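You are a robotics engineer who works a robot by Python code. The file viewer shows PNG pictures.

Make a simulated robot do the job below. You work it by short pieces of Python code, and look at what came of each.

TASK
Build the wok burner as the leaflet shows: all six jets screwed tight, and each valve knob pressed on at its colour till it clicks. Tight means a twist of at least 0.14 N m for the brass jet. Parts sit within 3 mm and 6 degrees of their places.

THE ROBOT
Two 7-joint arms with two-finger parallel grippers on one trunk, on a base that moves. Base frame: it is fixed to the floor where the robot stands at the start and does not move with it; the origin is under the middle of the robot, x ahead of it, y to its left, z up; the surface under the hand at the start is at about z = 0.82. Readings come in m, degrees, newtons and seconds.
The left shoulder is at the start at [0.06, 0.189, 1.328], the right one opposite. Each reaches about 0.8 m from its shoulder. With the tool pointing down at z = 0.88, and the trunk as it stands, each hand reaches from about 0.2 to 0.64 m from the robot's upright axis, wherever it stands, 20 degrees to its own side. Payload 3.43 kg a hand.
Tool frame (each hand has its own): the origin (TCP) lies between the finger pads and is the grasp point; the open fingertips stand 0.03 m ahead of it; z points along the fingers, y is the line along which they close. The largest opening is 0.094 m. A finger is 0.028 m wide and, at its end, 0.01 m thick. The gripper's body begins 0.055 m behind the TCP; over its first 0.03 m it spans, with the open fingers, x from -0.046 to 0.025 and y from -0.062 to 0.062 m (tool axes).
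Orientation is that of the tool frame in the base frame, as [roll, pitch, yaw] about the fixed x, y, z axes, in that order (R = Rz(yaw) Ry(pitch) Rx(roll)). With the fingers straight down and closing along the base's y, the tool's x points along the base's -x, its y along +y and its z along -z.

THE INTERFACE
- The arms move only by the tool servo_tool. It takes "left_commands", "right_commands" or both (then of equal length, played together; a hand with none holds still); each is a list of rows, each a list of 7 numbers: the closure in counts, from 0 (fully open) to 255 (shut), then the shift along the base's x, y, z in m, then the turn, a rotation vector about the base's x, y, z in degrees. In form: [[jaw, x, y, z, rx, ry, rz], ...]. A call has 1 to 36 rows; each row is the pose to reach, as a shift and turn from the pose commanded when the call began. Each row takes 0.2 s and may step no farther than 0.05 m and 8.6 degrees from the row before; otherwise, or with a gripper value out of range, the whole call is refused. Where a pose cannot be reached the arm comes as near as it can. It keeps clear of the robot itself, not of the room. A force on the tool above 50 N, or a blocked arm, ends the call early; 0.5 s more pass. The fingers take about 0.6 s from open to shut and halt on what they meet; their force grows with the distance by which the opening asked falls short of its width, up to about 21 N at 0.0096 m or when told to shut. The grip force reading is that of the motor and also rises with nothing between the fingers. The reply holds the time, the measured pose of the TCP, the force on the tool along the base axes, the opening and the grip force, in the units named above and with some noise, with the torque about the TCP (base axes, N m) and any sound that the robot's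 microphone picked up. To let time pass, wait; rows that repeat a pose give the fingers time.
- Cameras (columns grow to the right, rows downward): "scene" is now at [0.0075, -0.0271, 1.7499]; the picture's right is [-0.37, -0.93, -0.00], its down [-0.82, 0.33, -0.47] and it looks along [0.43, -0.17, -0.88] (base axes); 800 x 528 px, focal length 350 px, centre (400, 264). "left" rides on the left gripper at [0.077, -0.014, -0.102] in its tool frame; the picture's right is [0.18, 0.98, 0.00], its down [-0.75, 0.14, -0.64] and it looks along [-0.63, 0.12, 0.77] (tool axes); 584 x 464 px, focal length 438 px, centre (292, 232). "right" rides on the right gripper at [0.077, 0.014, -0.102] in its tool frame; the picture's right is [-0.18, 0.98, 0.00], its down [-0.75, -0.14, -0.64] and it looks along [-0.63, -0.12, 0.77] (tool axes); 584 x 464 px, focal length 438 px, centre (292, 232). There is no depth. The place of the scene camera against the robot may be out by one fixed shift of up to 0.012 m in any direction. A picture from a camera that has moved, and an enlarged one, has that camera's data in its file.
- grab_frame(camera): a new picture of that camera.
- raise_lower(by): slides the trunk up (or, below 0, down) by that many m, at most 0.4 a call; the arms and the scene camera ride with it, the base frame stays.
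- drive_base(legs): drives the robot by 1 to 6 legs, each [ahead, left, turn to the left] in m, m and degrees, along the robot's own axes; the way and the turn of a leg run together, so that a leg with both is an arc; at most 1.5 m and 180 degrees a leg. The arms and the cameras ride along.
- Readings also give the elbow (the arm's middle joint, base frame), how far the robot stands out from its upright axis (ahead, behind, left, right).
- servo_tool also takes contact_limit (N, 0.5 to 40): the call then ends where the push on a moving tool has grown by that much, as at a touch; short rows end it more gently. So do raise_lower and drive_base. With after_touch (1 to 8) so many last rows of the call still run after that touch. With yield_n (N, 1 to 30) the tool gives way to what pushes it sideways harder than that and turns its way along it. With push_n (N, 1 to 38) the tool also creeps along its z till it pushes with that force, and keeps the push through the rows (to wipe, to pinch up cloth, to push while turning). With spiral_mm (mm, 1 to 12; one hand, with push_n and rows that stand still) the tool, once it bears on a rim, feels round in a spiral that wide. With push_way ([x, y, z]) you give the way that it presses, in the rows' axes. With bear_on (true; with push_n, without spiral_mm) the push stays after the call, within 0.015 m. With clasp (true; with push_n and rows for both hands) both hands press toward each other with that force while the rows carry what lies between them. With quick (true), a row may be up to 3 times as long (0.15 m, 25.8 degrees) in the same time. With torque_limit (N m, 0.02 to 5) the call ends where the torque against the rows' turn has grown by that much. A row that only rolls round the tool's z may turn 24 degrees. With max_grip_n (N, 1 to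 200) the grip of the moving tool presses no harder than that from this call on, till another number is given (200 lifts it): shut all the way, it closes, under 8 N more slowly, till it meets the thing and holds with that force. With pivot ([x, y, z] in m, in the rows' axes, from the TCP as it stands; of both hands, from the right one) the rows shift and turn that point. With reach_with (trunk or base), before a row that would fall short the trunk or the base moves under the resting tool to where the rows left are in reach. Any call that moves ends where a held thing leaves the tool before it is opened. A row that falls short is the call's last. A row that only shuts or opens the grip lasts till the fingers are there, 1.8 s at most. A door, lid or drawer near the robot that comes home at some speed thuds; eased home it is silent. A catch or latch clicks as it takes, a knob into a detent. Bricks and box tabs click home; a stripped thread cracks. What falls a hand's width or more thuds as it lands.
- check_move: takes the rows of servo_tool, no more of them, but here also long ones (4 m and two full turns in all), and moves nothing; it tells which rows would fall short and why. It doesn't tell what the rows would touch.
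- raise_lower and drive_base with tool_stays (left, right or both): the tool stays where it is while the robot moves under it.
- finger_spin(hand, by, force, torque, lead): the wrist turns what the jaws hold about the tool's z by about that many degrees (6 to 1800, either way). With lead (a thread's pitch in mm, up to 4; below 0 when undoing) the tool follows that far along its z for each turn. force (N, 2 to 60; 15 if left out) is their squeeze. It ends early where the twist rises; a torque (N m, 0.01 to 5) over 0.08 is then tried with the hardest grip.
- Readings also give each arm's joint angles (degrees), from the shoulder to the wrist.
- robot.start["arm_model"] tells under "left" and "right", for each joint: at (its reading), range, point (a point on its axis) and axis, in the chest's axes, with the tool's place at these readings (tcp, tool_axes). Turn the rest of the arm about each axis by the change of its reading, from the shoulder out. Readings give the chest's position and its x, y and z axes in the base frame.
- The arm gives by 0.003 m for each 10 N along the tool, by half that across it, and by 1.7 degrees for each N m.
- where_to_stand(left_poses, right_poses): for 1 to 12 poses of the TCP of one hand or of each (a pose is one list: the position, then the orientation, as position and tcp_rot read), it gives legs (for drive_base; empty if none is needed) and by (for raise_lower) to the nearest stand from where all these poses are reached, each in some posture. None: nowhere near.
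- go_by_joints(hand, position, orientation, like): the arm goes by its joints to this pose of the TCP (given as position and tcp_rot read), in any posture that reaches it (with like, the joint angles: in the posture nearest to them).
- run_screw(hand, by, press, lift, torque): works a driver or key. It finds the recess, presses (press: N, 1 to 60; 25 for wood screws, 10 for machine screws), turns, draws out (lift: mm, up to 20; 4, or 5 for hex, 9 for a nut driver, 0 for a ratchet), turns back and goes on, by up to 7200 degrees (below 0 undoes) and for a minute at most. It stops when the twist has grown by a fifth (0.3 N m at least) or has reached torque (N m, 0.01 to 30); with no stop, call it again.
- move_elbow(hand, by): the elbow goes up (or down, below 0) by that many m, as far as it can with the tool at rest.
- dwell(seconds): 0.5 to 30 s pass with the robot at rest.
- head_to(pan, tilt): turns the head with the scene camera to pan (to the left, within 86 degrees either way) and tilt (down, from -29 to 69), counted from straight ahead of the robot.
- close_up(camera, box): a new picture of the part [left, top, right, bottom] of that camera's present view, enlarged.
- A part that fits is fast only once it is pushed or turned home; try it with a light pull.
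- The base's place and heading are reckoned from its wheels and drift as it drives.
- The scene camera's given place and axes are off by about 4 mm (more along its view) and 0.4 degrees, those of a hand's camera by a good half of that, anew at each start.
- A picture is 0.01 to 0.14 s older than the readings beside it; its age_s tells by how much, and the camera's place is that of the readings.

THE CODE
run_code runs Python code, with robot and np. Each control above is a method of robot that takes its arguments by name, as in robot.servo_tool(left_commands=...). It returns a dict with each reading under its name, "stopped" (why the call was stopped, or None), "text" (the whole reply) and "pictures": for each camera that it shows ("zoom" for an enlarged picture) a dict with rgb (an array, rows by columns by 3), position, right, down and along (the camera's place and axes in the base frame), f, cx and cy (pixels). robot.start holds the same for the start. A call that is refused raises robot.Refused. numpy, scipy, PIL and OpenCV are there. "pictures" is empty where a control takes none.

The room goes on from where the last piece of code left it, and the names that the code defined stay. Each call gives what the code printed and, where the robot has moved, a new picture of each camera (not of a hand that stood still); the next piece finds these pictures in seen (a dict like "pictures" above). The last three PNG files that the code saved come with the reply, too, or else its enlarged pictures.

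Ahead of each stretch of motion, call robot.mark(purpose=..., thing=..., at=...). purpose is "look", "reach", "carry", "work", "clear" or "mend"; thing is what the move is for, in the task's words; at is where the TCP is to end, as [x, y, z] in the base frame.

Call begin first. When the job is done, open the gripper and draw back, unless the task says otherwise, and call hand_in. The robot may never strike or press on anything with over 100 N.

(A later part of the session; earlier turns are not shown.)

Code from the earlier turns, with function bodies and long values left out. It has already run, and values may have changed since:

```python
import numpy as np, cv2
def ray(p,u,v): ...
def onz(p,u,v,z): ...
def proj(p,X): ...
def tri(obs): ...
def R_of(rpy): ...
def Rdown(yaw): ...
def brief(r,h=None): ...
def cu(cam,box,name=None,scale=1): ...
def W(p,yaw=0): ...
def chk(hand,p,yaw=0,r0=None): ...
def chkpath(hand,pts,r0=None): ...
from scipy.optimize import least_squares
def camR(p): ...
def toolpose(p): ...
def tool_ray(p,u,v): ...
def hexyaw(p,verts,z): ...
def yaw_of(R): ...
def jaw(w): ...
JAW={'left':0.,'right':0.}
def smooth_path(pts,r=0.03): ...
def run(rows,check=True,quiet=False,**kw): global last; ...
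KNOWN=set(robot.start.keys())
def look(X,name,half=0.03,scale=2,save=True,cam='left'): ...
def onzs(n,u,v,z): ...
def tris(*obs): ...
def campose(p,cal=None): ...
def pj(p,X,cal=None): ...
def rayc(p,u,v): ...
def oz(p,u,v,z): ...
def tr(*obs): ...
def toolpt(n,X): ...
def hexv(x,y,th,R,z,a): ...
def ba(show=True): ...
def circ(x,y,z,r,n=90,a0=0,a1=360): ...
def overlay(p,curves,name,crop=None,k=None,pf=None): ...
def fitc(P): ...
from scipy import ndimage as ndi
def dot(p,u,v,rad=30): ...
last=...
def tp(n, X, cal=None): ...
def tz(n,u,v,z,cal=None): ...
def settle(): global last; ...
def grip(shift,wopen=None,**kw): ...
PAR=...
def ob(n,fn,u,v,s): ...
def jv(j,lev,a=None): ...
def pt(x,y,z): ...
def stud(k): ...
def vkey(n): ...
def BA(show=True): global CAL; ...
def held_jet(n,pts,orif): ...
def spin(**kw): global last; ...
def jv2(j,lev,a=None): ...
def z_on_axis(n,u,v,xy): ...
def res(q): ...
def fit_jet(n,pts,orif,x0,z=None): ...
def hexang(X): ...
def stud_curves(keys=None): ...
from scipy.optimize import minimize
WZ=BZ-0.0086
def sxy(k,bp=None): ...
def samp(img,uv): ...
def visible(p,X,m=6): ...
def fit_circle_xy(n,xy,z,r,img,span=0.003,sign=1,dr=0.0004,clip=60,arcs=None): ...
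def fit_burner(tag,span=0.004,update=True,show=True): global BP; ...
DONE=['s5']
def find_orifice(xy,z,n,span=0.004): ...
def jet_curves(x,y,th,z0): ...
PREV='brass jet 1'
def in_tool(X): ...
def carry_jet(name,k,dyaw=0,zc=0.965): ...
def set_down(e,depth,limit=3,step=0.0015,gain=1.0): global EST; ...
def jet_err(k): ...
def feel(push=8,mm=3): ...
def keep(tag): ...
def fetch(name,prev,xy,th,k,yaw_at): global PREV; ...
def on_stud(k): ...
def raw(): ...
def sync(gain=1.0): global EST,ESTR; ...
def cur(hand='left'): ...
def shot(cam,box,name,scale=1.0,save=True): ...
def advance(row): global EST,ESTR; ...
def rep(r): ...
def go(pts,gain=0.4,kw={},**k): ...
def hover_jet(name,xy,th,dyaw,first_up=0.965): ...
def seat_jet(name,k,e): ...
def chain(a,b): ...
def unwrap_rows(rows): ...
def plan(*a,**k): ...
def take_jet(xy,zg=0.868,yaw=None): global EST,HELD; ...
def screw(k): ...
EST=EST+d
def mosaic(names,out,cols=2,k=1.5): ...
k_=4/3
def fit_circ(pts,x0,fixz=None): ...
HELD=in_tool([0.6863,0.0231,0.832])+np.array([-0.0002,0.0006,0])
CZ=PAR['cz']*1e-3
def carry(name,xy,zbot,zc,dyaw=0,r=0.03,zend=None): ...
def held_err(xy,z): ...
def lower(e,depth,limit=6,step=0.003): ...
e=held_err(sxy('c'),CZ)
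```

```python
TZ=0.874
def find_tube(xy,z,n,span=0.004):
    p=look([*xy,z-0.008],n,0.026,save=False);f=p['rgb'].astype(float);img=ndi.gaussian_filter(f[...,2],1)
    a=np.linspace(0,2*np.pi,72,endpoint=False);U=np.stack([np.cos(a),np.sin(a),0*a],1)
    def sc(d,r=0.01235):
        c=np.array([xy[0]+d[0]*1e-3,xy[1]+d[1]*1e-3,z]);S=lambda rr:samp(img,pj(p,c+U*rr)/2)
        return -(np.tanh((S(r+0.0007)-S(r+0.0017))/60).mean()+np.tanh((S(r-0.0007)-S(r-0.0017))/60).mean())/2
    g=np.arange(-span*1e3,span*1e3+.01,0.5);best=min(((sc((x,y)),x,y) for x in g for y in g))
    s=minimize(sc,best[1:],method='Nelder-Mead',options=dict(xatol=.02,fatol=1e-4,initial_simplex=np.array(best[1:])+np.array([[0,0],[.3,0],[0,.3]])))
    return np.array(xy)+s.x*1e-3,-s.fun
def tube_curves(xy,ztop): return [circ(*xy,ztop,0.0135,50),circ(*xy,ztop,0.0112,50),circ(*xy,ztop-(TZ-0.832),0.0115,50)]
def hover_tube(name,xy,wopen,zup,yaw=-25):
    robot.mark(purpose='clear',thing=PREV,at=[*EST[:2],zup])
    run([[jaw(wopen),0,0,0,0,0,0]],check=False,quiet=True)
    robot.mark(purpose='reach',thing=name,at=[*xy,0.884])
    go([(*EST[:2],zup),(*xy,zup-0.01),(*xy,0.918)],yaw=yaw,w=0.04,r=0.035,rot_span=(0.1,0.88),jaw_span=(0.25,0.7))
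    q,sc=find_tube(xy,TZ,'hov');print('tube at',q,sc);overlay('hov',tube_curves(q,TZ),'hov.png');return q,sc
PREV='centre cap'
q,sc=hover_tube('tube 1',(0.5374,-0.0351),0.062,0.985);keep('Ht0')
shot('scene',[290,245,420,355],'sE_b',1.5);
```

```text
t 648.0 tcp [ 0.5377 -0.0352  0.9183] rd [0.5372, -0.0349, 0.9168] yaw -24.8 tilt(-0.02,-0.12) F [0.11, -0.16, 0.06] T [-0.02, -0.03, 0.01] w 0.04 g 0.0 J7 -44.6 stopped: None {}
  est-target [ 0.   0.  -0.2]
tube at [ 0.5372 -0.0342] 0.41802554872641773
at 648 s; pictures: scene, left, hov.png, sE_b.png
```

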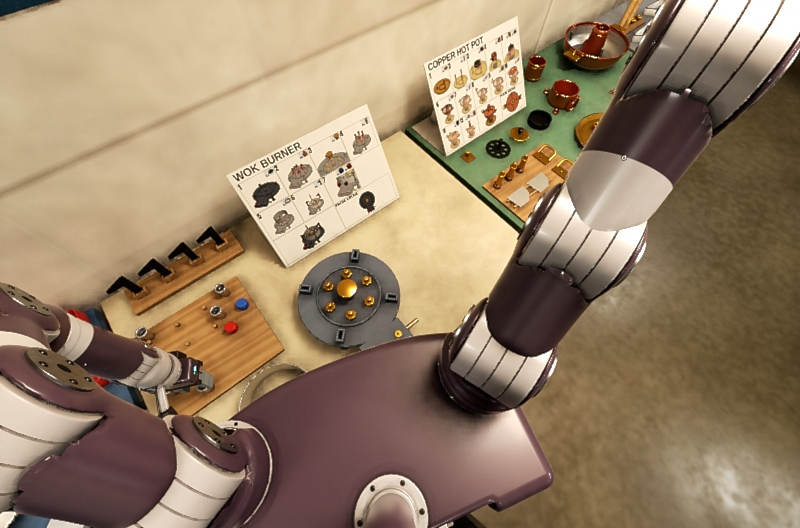

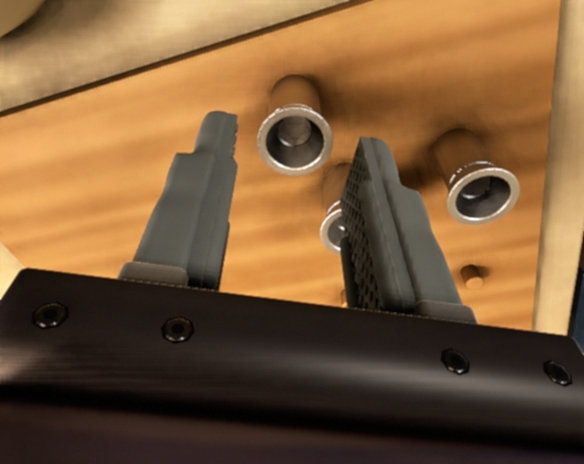

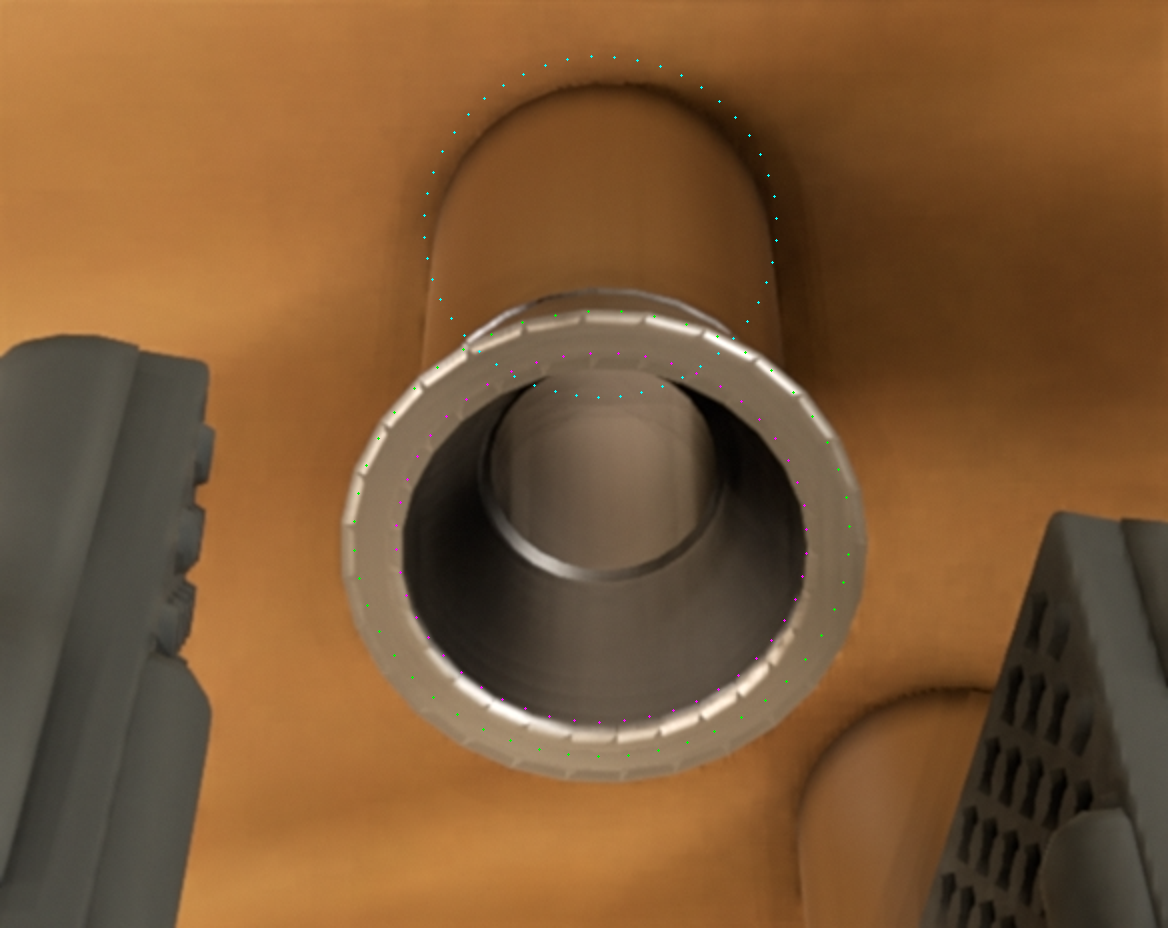

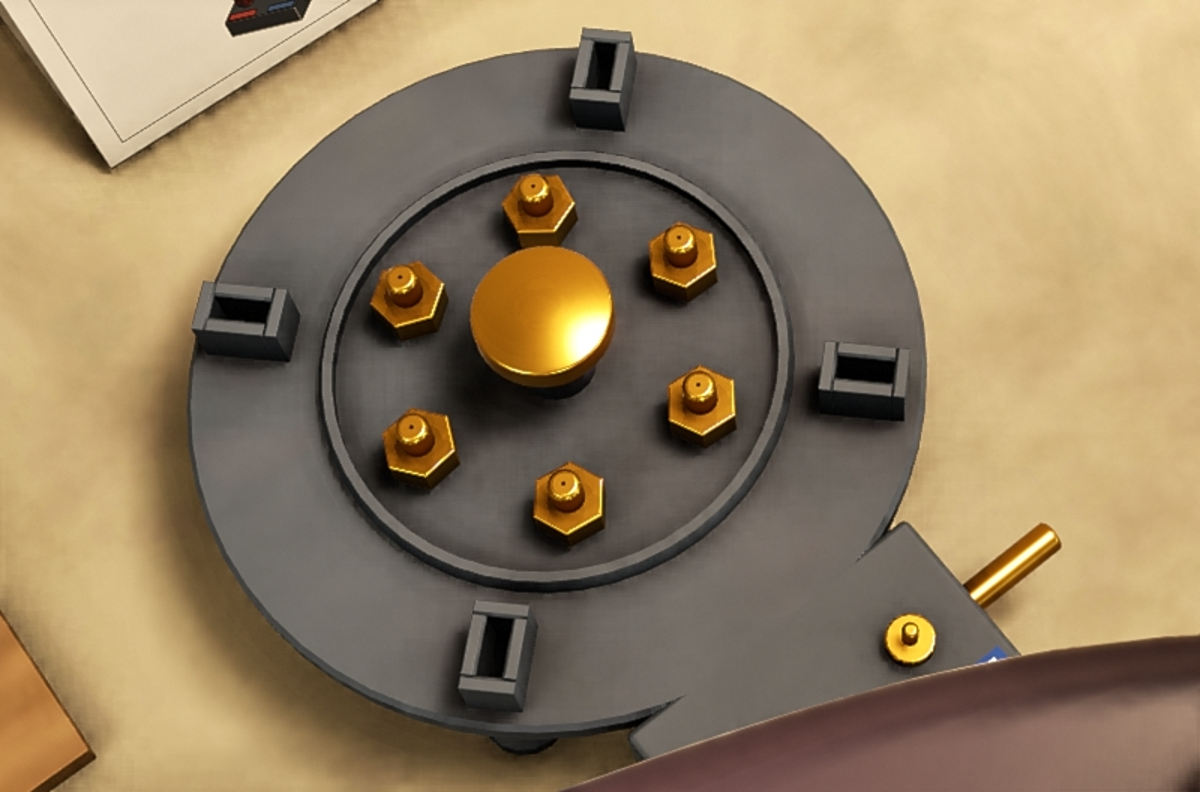

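```python
to,e_=fit_circ([('hov',u,v) for u,v in [(342,545),(867,540),(600,783),(615,309),(420,715),(790,705),(422,380),(797,385)]],[*q,TZ,0.014],fixz=TZ);print(to,e_)
print('inner',[round(np.linalg.norm(oz('hov',u,v,TZ)[:2]-to[:2]),4) for u,v in [(402,540),(807,550),(605,727),(610,366)]])
print('bottom',[round(np.linalg.norm(oz('hov',u,v,0.832)[:2]-to[:2]),4) for u,v in [(605,82),(470,145),(735,140)]])
for z in (0.866,0.862,0.858): print(z,'neck',[round(np.linalg.norm(oz('hov',u,v,z)[:2]-to[:2]),4) for u,v in [(605,290),(490,325),(715,322)]],'inner neck',[round(np.linalg.norm(oz('hov',u,v,z)[:2]-to[:2]),4) for u,v in [(605,570),(490,470),(718,470)]])
def find_tube(xy,z,n,span=0.004):
    p=look([*xy,z-0.008],n,0.026,save=False);f=p['rgb'].astype(float)
    img=ndi.gaussian_filter(f[...,2]-0.25*f[...,0],1);img2=ndi.gaussian_filter(f.mean(2),1)
    a=np.linspace(0,2*np.pi,72,endpoint=False);U=np.stack([np.cos(a),np.sin(a),0*a],1)
    def sc(d):
        c=np.array([xy[0]+d[0]*1e-3,xy[1]+d[1]*1e-3,z]);S=lambda im,rr:samp(im,pj(p,c+U*rr)/2)
        return -(np.tanh((S(img,TRO-0.0006)-S(img,TRO+0.0006))/30).mean()+np.tanh((S(img2,TRI+0.0006)-S(img2,TRI-0.0006))/40).mean())/2
    g=np.arange(-span*1e3,span*1e3+.01,0.5);best=min(((sc((x,y)),x,y) for x in g for y in g))
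    s=minimize(sc,best[1:],method='Nelder-Mead',options=dict(xatol=.02,fatol=1e-4,initial_simplex=np.array(best[1:])+np.array([[0,0],[.3,0],[0,.3]])))
    return np.array(xy)+s.x*1e-3,-s.fun
TRO,TRI=to[3],0.011
def tube_curves(xy,ztop): return [circ(*xy,ztop,TRO,50),circ(*xy,ztop,TRI,50),circ(*xy,ztop-(TZ-0.832),0.0108,50)]
q,sc=find_tube(q,TZ,'hov');print(q,sc);overlay('hov',tube_curves(q,TZ),'hov.png')
print('t2',oz('Ht0',966,388,TZ))
```

```text
[ 0.538  -0.0343  0.874   0.0143] [-0.   0.1  0.2  0.1  0.1 -0.3 -0.1  0.1]
inner [np.float64(0.0111), np.float64(0.0111), np.float64(0.0107), np.float64(0.0113)]
bottom [np.float64(0.0107), np.float64(0.0108), np.float64(0.011)]
0.866 neck [np.float64(0.0119), np.float64(0.0117), np.float64(0.0118)] inner neck [np.float64(0.0051), np.float64(0.0065), np.float64(0.0066)]
0.862 neck [np.float64(0.0102), np.float64(0.0103), np.float64(0.0104)] inner neck [np.float64(0.0073), np.float64(0.0066), np.float64(0.0067)]
0.858 neck [np.float64(0.0084), np.float64(0.009), np.float64(0.0091)] inner neck [np.float64(0.0095), np.float64(0.0073), np.float64(0.0074)]
[ 0.5377 -0.0342] 0.9047453146493046
t2 [0.5794 0.0349 0.874 ]
at 648 s; pictures: hov.png
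```

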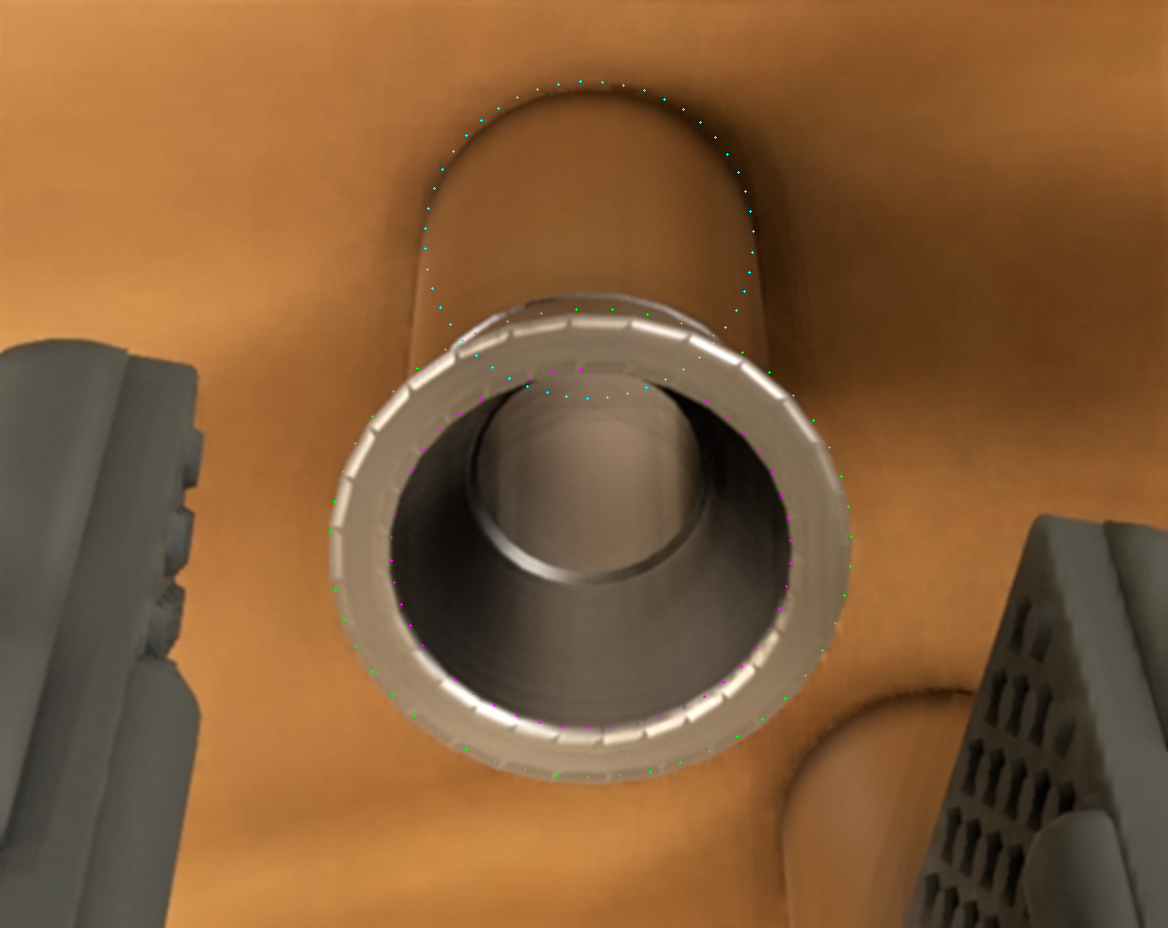

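```python
NZ=WZ+PAR['JH2']*1e-3   # nozzle top
def take_tube(xy):
    global HELD
    go([(*xy,0.890)],v=0.016)
    r=grip(np.zeros(3));settle();sync(0.3)
    q,sc=find_tube(xy,TZ,'held',0.003);HELD=in_tool([*q,0.832]);print('held bottom in tool',HELD*1e3,sc)
    overlay('held',tube_curves(q,TZ),'held.png',k=1.2)
    assert 0.024<last['left_grip_width']<0.031
def tube_check(n='held2'):
    t,R=cur();top=t+R.apply(HELD-[0,0,TZ-0.832]);q,sc=find_tube(top[:2],top[2],n,0.003);print('tube top moved in hand (mm)',(q-top[:2])*1e3,sc);return q
take_tube(q)
BP=np.array([0.5223,-0.4332,32.85])
carry('tube 1',sxy('s0'),NZ+0.004,1.005,zend=0.018)
q=tube_check();overlay('held2',tube_curves(q,EST[2]-HELD[2]+TZ-0.832),'held2.png',k=1.5)
fit_burner('b');e=held_err(sxy('s0'),NZ)
```

```text
t 649.3 tcp [ 0.5365 -0.0348  0.8904] rd [0.5366, -0.0343, 0.8904] yaw -24.9 tilt(-0.08,-0.03) F [-0.27, -0.15, 0.38] T [-0.01, 0.02, -0.03] w 0.04 g 0.1 J7 -44.7 stopped: None {}
  est-target [-0.5 -0.2  0.2]
t 649.9 tcp [ 0.5367 -0.0346  0.8902] rd [0.5366, -0.0341, 0.8902] yaw -24.9 tilt(-0.14,-0.02) F [0.19, -0.24, 0.07] T [-0.01, 0.02, -0.01] w 0.0279 g 21.1 J7 -44.3 stopped: None {}
held bottom in tool [-0.6088 -0.2551 58.1755] 0.7540049341919957
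t 655.9 tcp [ 0.5731 -0.4597  0.9722] rd [0.572, -0.4583, 0.9737] yaw -24.8 tilt(-0.09,-0.04) F [-0.51, 0.05, -0.88] T [-0.01, -0.03, -0.02] w 0.0279 g 21.6 J7 22.9 stopped: None {}
  est-target [-0.3  0.  -0.1]
tube top moved in hand (mm) [-0.0349  0.057 ] 0.4843876885443339
s5 jet [ 0.69 -0.43] 0.98
s0 jet [-0.35  2.83] 0.07
s1 jet [ 0.37 -0.52] 1.0
burner shift [ 0.55 -0.41 -0.13] res [-0.06 -0.09  0.06  0.1 ]
held bottom minus target (mm) [-0.8304  0.5349  3.9422]
at 656 s; pictures: scene, left, held.png, held2.png, b.png
```

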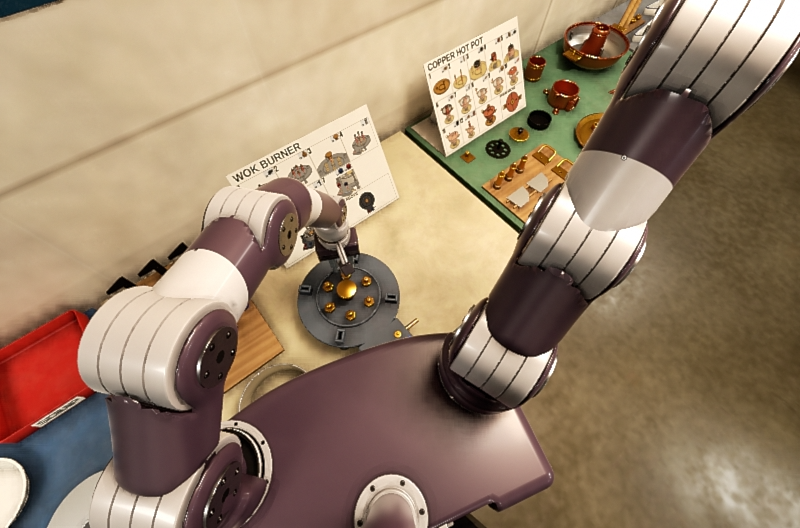

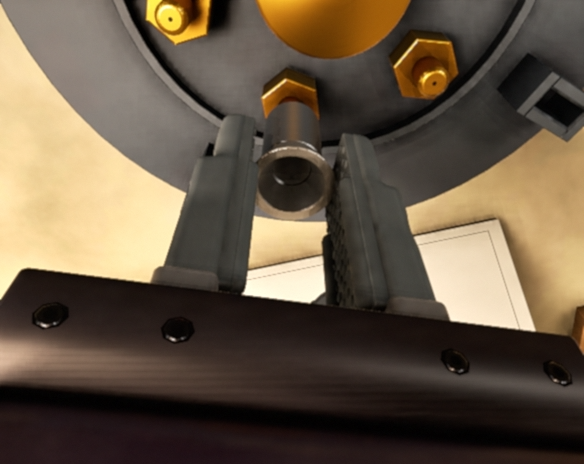

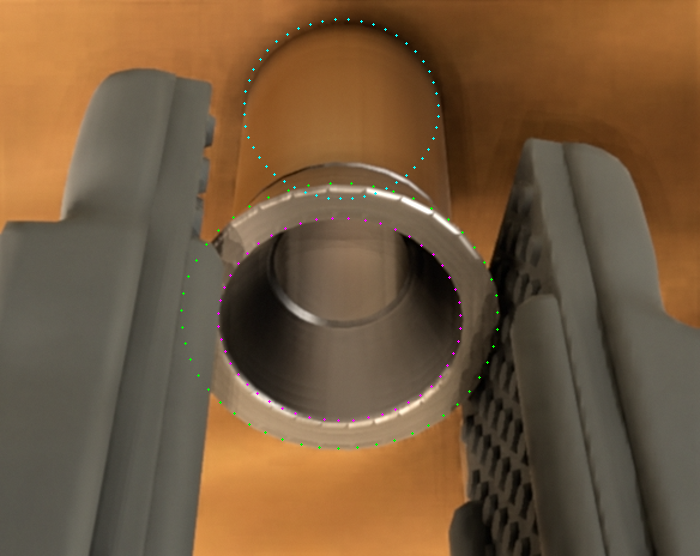

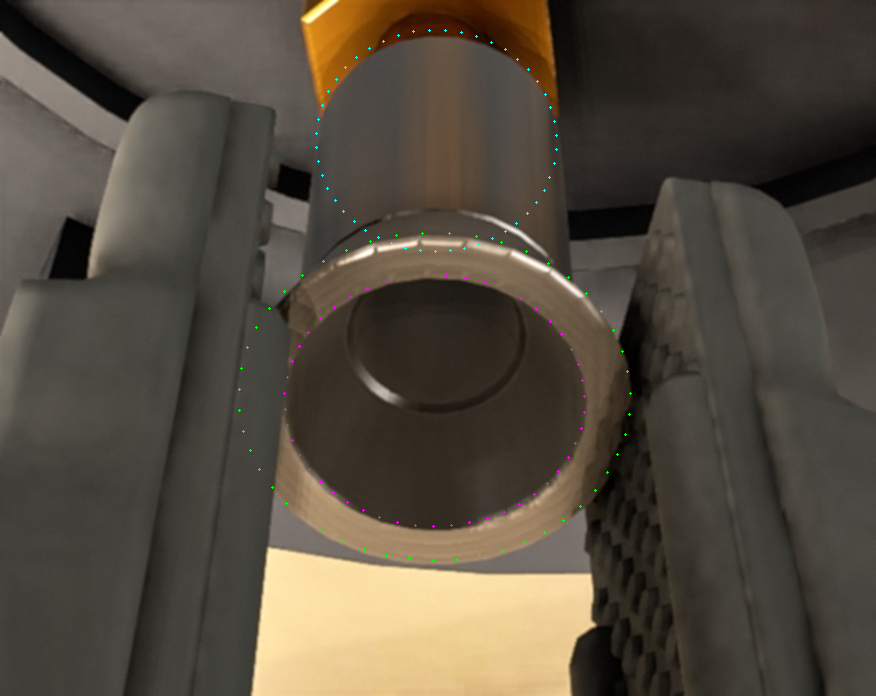

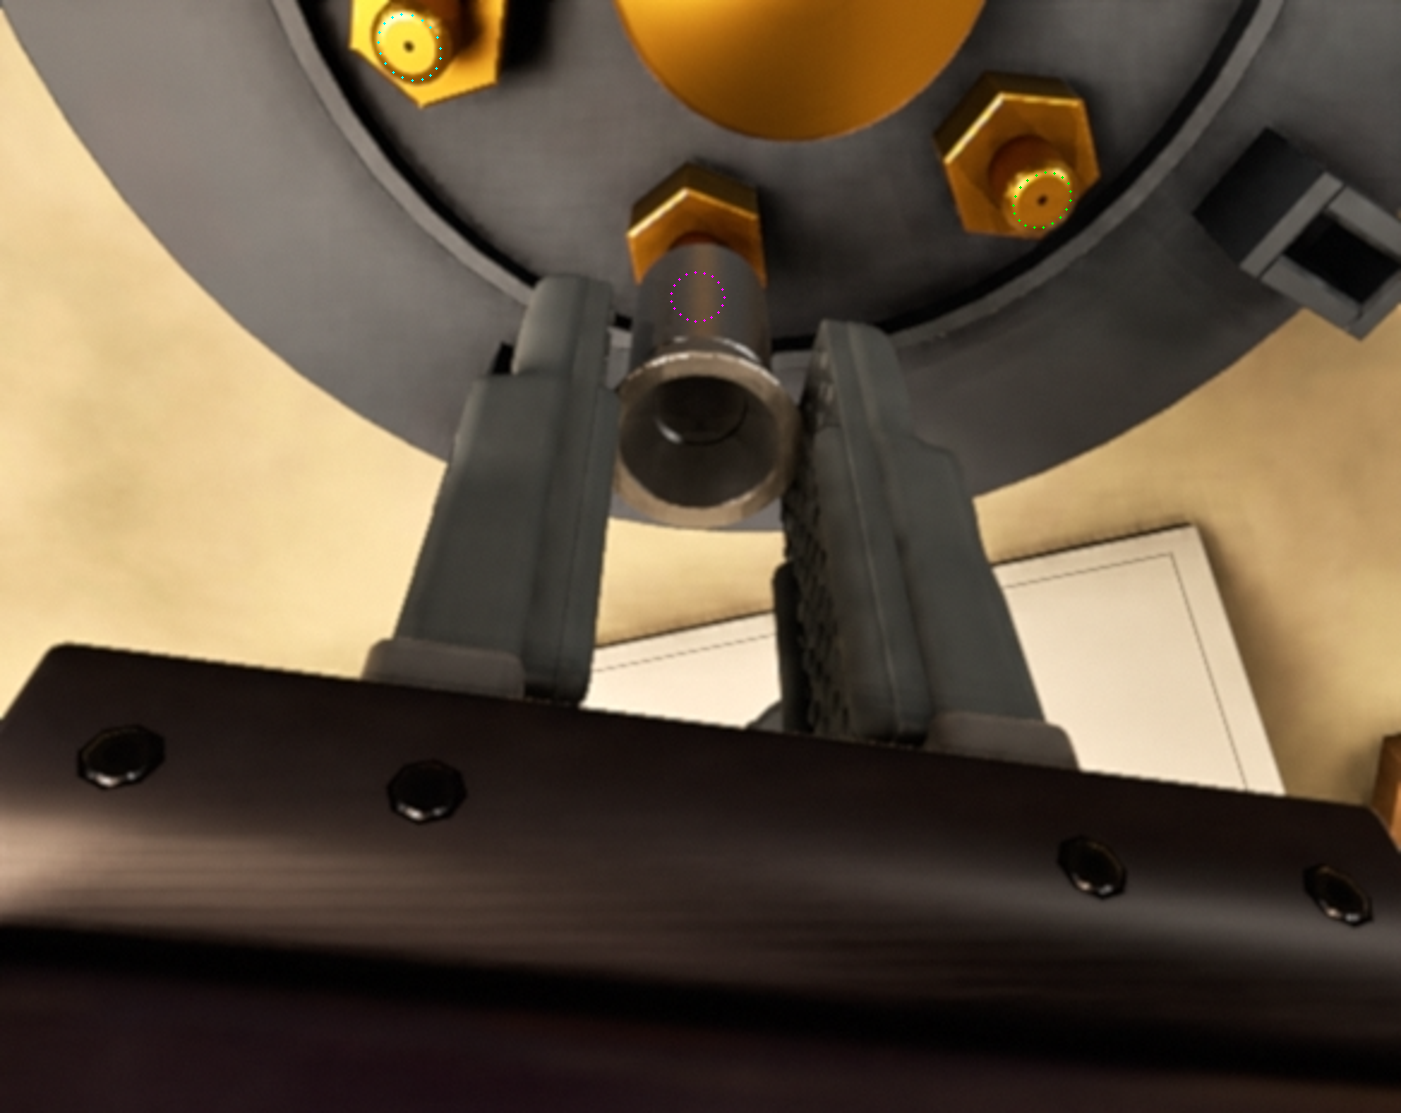

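```python
lower(e,0.017,limit=4);e=held_err(sxy('s0'),NZ)
q=tube_check();overlay('held2',tube_curves(q,EST[2]-HELD[2]+TZ-0.832),'held2.png',k=1.5)
```

```text
touch {}
t 658.6 tcp [ 0.5751 -0.4593  0.9561] rd [0.5737, -0.4592, 0.9556] yaw -24.9 tilt(-0.13,-0.11) F [-1.77, -0.73, 0.2] T [-0.08, 0.09, -0.02] w 0.0279 g 20.6 J7 22.5 stopped: None {}
held bottom minus target (mm) [  0.4853   0.2353 -13.2567]
tube top moved in hand (mm) [ 0.0849 -0.0946] 0.5305490242176116
at 659 s; pictures: scene, left, held2.png
```

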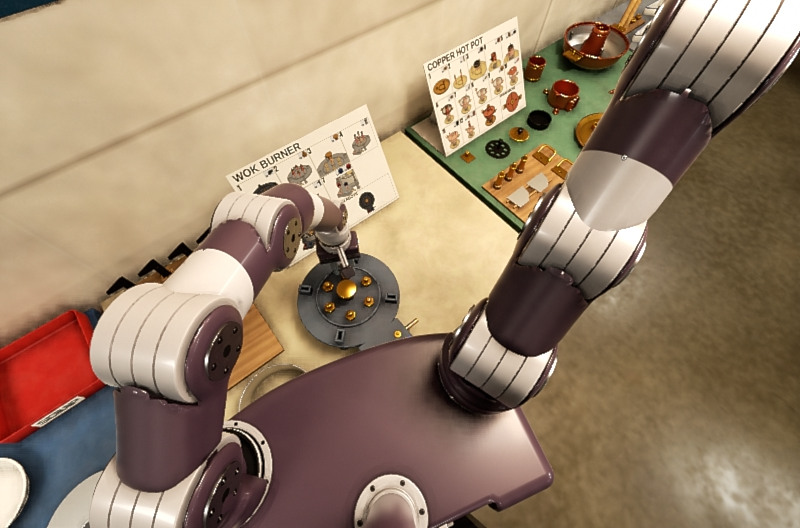

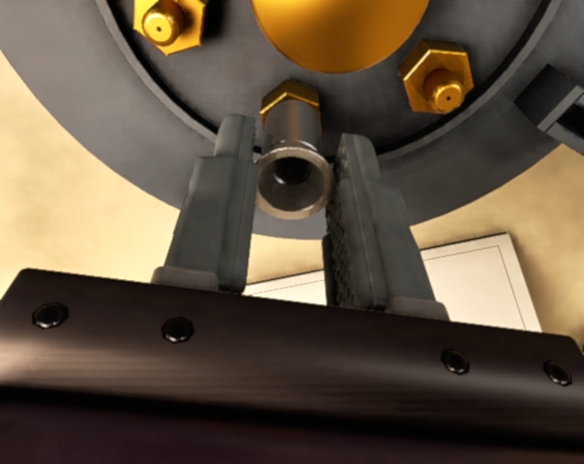

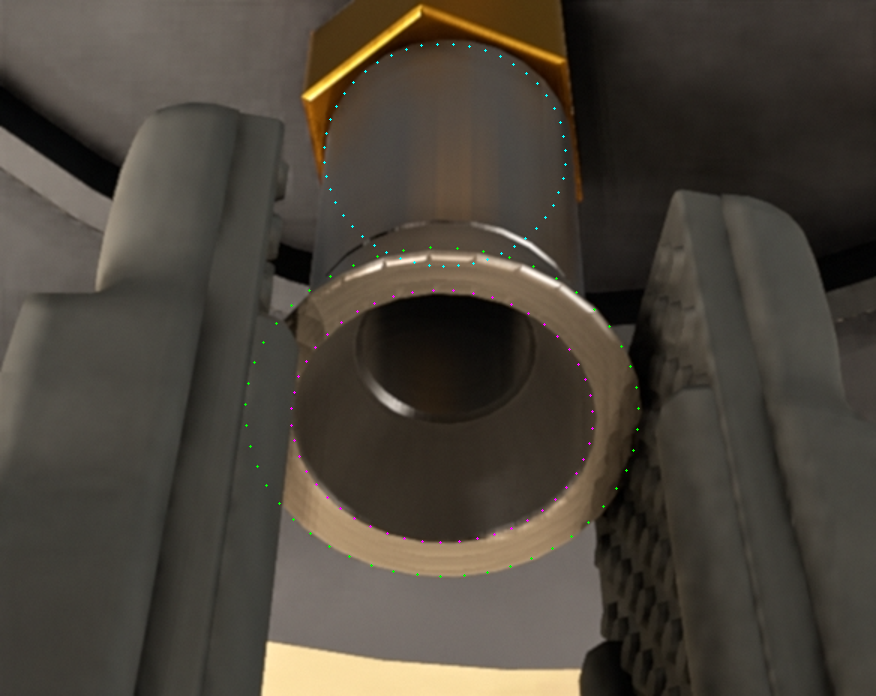

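```python
print(oz('H4',793*k_,170*k_,TZ),oz('H6',411*k_,363*k_,TZ))
offs=np.r_[0.6947,-0.1338,0]-onzs('sD_board',822,294,TZ)*[1,1,0];T4=onzs('sD_board',851,149,TZ)+offs;print(T4)
TUBED=['s0'];DONE.remove('s0')
def fit_burner2(tag,target):
    global BP
    p=robot.grab_frame(camera='left')['pictures']['left'];M=[]
    for k in DONE:
        X=[*sxy(k),NZ]
        if k==target or not visible(p,X): continue
        z=look(X,tag+k,0.014,save=False);img=ndi.gaussian_filter(z['rgb'][...,0].astype(float),1)
        xy,sc=fit_circle_xy(tag+k,sxy(k),NZ,0.0008,img,0.003,sign=-1,dr=0.00045);print(k,'jet',np.round((xy-sxy(k))*1e3,2),round(sc,2))
        if sc>0.7: M.append((k,xy,0.25))
    for k in TUBED:
        X=[*sxy(k),TT]
        if not visible(p,X,15): continue
        xy,sc=find_tube(sxy(k),TT,tag+k,0.003);print(k,'tube',np.round((xy-sxy(k))*1e3,2),round(sc,2))
        if sc>0.55: M.append((k,xy,0.8))
    if M:
        s=least_squares(lambda q:np.r_[np.ravel([(sxy(k,BP+q*[1e-3,1e-3,1])-xy)*1e3/w for k,xy,w in M]),q/[0.8,0.8,0.2]],np.zeros(3),loss='soft_l1')
        print('burner shift',s.x.round(2));BP=BP+s.x*[1e-3,1e-3,1]
TT=WZ+PAR['JH1']*1e-3+0.042
BP0=np.array([0.5224,-0.4333,32.85])
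def do_tube(name,prev,xy,k):
    global PREV,BP
    PREV=prev
    q,sc=hover_tube(name,xy,0.04,0.995)
    assert sc>0.6 and np.linalg.norm(q-xy)<0.0039,'tube not where expected'
    take_tube(q);BP=BP0.copy()
    carry(name,sxy(k),NZ+0.004,1.007,zend=0.018)
    tube_check();fit_burner2('b',k);e=held_err(sxy(k),NZ)
    assert np.linalg.norm(e[:2])<0.003
    lower(e*[0.8,0.8,1],0.017,limit=4);e=held_err(sxy(k),NZ)
    q=tube_check();overlay('held2',tube_curves(q,EST[2]-HELD[2]+TZ-0.832),'held2.png',k=1.5)
    assert e[2]<-0.012,'tube not down'
    TUBED.append(k);DONE.remove(k)
do_tube('tube 2','tube 1',oz('H4',793*k_,170*k_,TZ)[:2],'s5')
```

```text
[ 0.5864 -0.0203  0.874 ] [0.581  0.0342 0.874 ]
[ 0.7483 -0.1698  0.874 ]
t 664.3 tcp [ 0.5858 -0.022   0.9182] rd [0.5862, -0.0205, 0.9181] yaw -24.9 tilt(0.11,0.08) F [-0.17, -0.27, -0.14] T [0.02, 0.01, 0.0] w 0.0396 g 0.2 J7 -42.1 stopped: None {}
  est-target [-0.2 -0.4  0.1]
tube at [ 0.5869 -0.02  ] 0.8603874133527571
t 665.7 tcp [ 0.5875 -0.0206  0.8904] rd [0.5867, -0.0192, 0.8903] yaw -24.8 tilt(0.06,0.17) F [-0.2, -0.27, -0.11] T [0.01, 0.0, -0.02] w 0.0396 g 0.1 J7 -42.2 stopped: None {}
  est-target [0.1 0.  0.1]
t 666.2 tcp [ 0.5875 -0.0205  0.8907] rd [0.5867, -0.0191, 0.8907] yaw -24.8 tilt(0.01,0.18) F [-0.47, -0.22, 0.08] T [-0.05, 0.03, -0.02] w 0.0262 g 21.1 J7 -42.0 stopped: None {}
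held bottom in tool [ 0.2767 -0.2416 58.3319] 0.5008230173544773
t 672.0 tcp [ 0.5714 -0.4018  0.9731] rd [0.5711, -0.4013, 0.9735] yaw -24.8 tilt(0.08,0.16) F [0.4, 0.25, -1.21] T [0.0, 0.06, -0.03] w 0.0262 g 21.4 J7 18.3 stopped: None {}
  est-target [-0.   0.1  0. ]
tube top moved in hand (mm) [ 0.0103 -0.0218] 0.38928760140242363
s1 jet [-0.18 -0.89] 1.0
s0 tube [ 0.79 -0.3 ] 0.97
burner shift [-0.1  -0.79 -0.01]
held bottom minus target (mm) [0.1074 0.9732 4.0126]
touch {}
t 674.7 tcp [ 0.5713 -0.4032  0.9565] rd [0.5701, -0.4028, 0.9564] yaw -24.8 tilt(0.01,0.26) F [-0.4, 0.76, -0.02] T [0.01, 0.01, -0.02] w 0.0262 g 21.2 J7 18.5 stopped: None {}
held bottom minus target (mm) [ -0.4734  -0.0849 -12.7852]
tube top moved in hand (mm) [ 0.1554 -0.0688] 0.3985887155792217
at 675 s; pictures: scene, left, hov.png, held.png, held2.png
```

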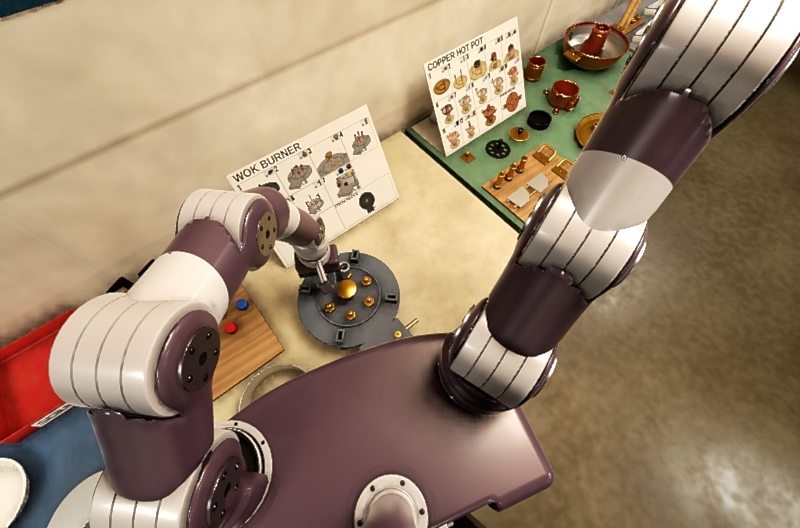

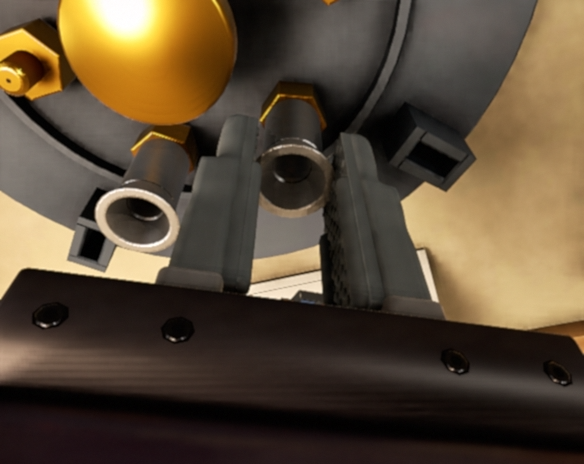

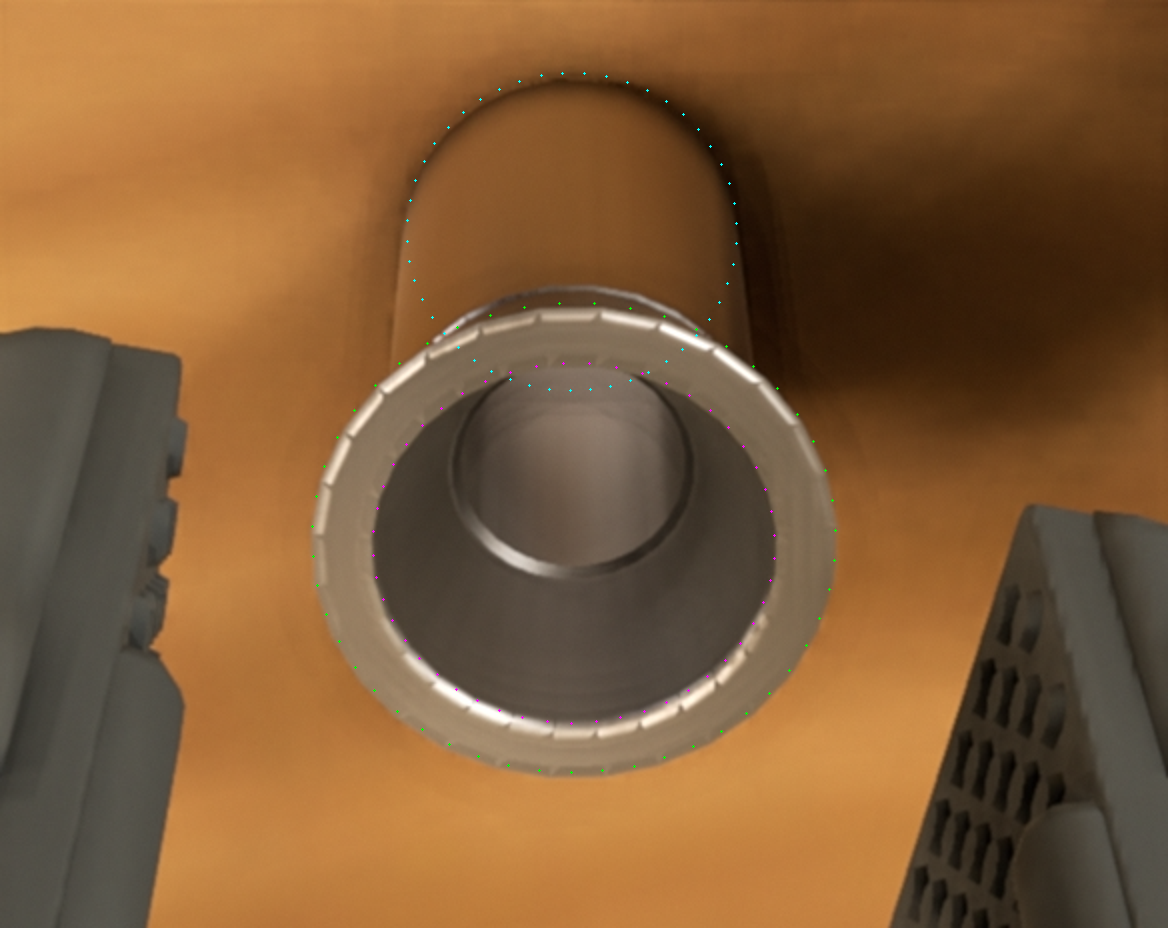

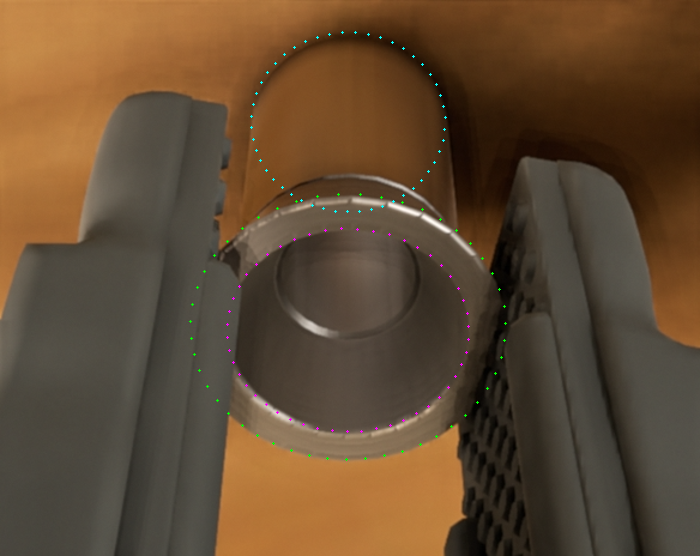

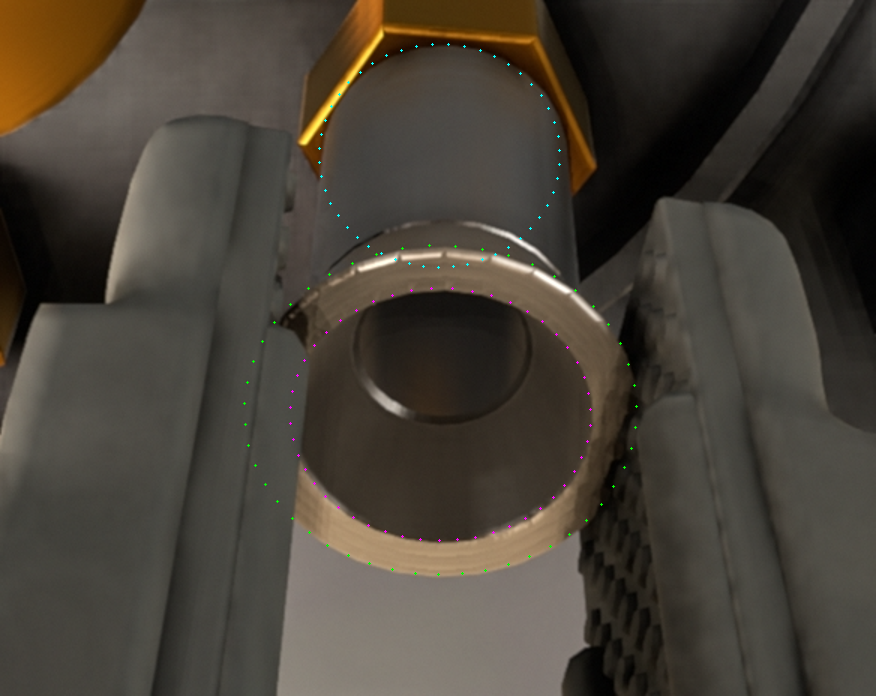

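```python
do_tube('tube 3','tube 2',np.array([0.5803,0.0345]),'s1')
import shutil;shutil.copy('held2.png','t3_set.png')
do_tube('tube 4','tube 3',np.array([0.7472,0.0375]),'s4')
```

```text
t 680.3 tcp [0.5804 0.0344 0.9182] rd [0.58, 0.0346, 0.9184] yaw -25.5 tilt(0.27,-0.20) F [-0.01, 0.15, 0.1] T [-0.02, 0.03, 0.0] w 0.0403 g 0.0 J7 -53.4 stopped: None {}
  est-target [-0.  -0.   0.1]
tube at [0.5813 0.0353] 0.8872822646203229
t 681.7 tcp [0.5802 0.0358 0.8902] rd [0.5819, 0.0357, 0.8899] yaw -25.5 tilt(0.24,-0.05) F [-0.19, -0.17, -0.31] T [-0.01, -0.03, -0.02] w 0.0403 g 0.0 J7 -53.6 stopped: None {}
  est-target [-0.1  0.2  0. ]
t 682.2 tcp [0.5802 0.036  0.8905] rd [0.581, 0.0371, 0.8897] yaw -25.5 tilt(0.17,-0.04) F [0.0, 0.09, 0.13] T [-0.01, -0.02, -0.05] w 0.0273 g 21.1 J7 -53.5 stopped: None {}
held bottom in tool [-0.5571 -0.2005 58.0552] 0.6685933649844167
t 688.9 tcp [ 0.5249 -0.4914  0.9726] rd [0.5249, -0.4911, 0.973] yaw -25.4 tilt(0.06,-0.12) F [-0.08, -0.12, -1.01] T [0.0, 0.02, 0.0] w 0.0272 g 20.6 J7 29.7 stopped: None {}
  est-target [ 0.  -0.3 -0.1]
tube top moved in hand (mm) [ 0.2227 -0.0071] 0.6015131417517504
s0 tube [0.12 0.32] 0.24
s5 tube [ 0.1  -0.35] 0.75
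burner shift [ 0.05 -0.17 -0.01]
held bottom minus target (mm) [ 0.0177 -0.1431  3.9381]
touch {}
t 691.5 tcp [ 0.5254 -0.4903  0.9545] rd [0.5251, -0.49, 0.9556] yaw -25.4 tilt(-0.01,-0.24) F [-1.08, -0.99, 0.02] T [-0.03, 0.04, 0.01] w 0.0263 g 21.1 J7 29.3 stopped: None {}
held bottom minus target (mm) [  0.3462   0.3825 -13.9327]
tube top moved in hand (mm) [ 0.1039 -0.2445] 0.5223271203922715
t 698.1 tcp [0.7462 0.0378 0.9185] rd [0.7464, 0.0364, 0.9182] yaw -25.0 tilt(-0.07,0.05) F [-0.02, 0.14, 0.17] T [-0.02, -0.01, -0.01] w 0.0402 g 0.0 J7 -43.5 stopped: None {}
  est-target [-0.4 -0.2  0.1]
tube at [0.7504 0.0397] 0.6184617331307036
Traceback (most recent call last):
  File "code81", line 3, in <module>
    do_tube('tube 4','tube 3',np.array([0.7472,0.0375]),'s4')
    ~~~~~~~^^^^^^^^^^^^^^^^^^^^^^^^^^^^^^^^^^^^^^^^^^^^^^^^^^
  File "code80", line 27, in do_tube
    assert sc>0.6 and np.linalg.norm(q-xy)<0.0039,'tube not where expected'
           ^^^^^^^^^^^^^^^^^^^^^^^^^^^^^^^^^^^^^^
AssertionError: tube not where expected
at 698 s; pictures: scene, left, held2.png, t3_set.png, hov.png
```

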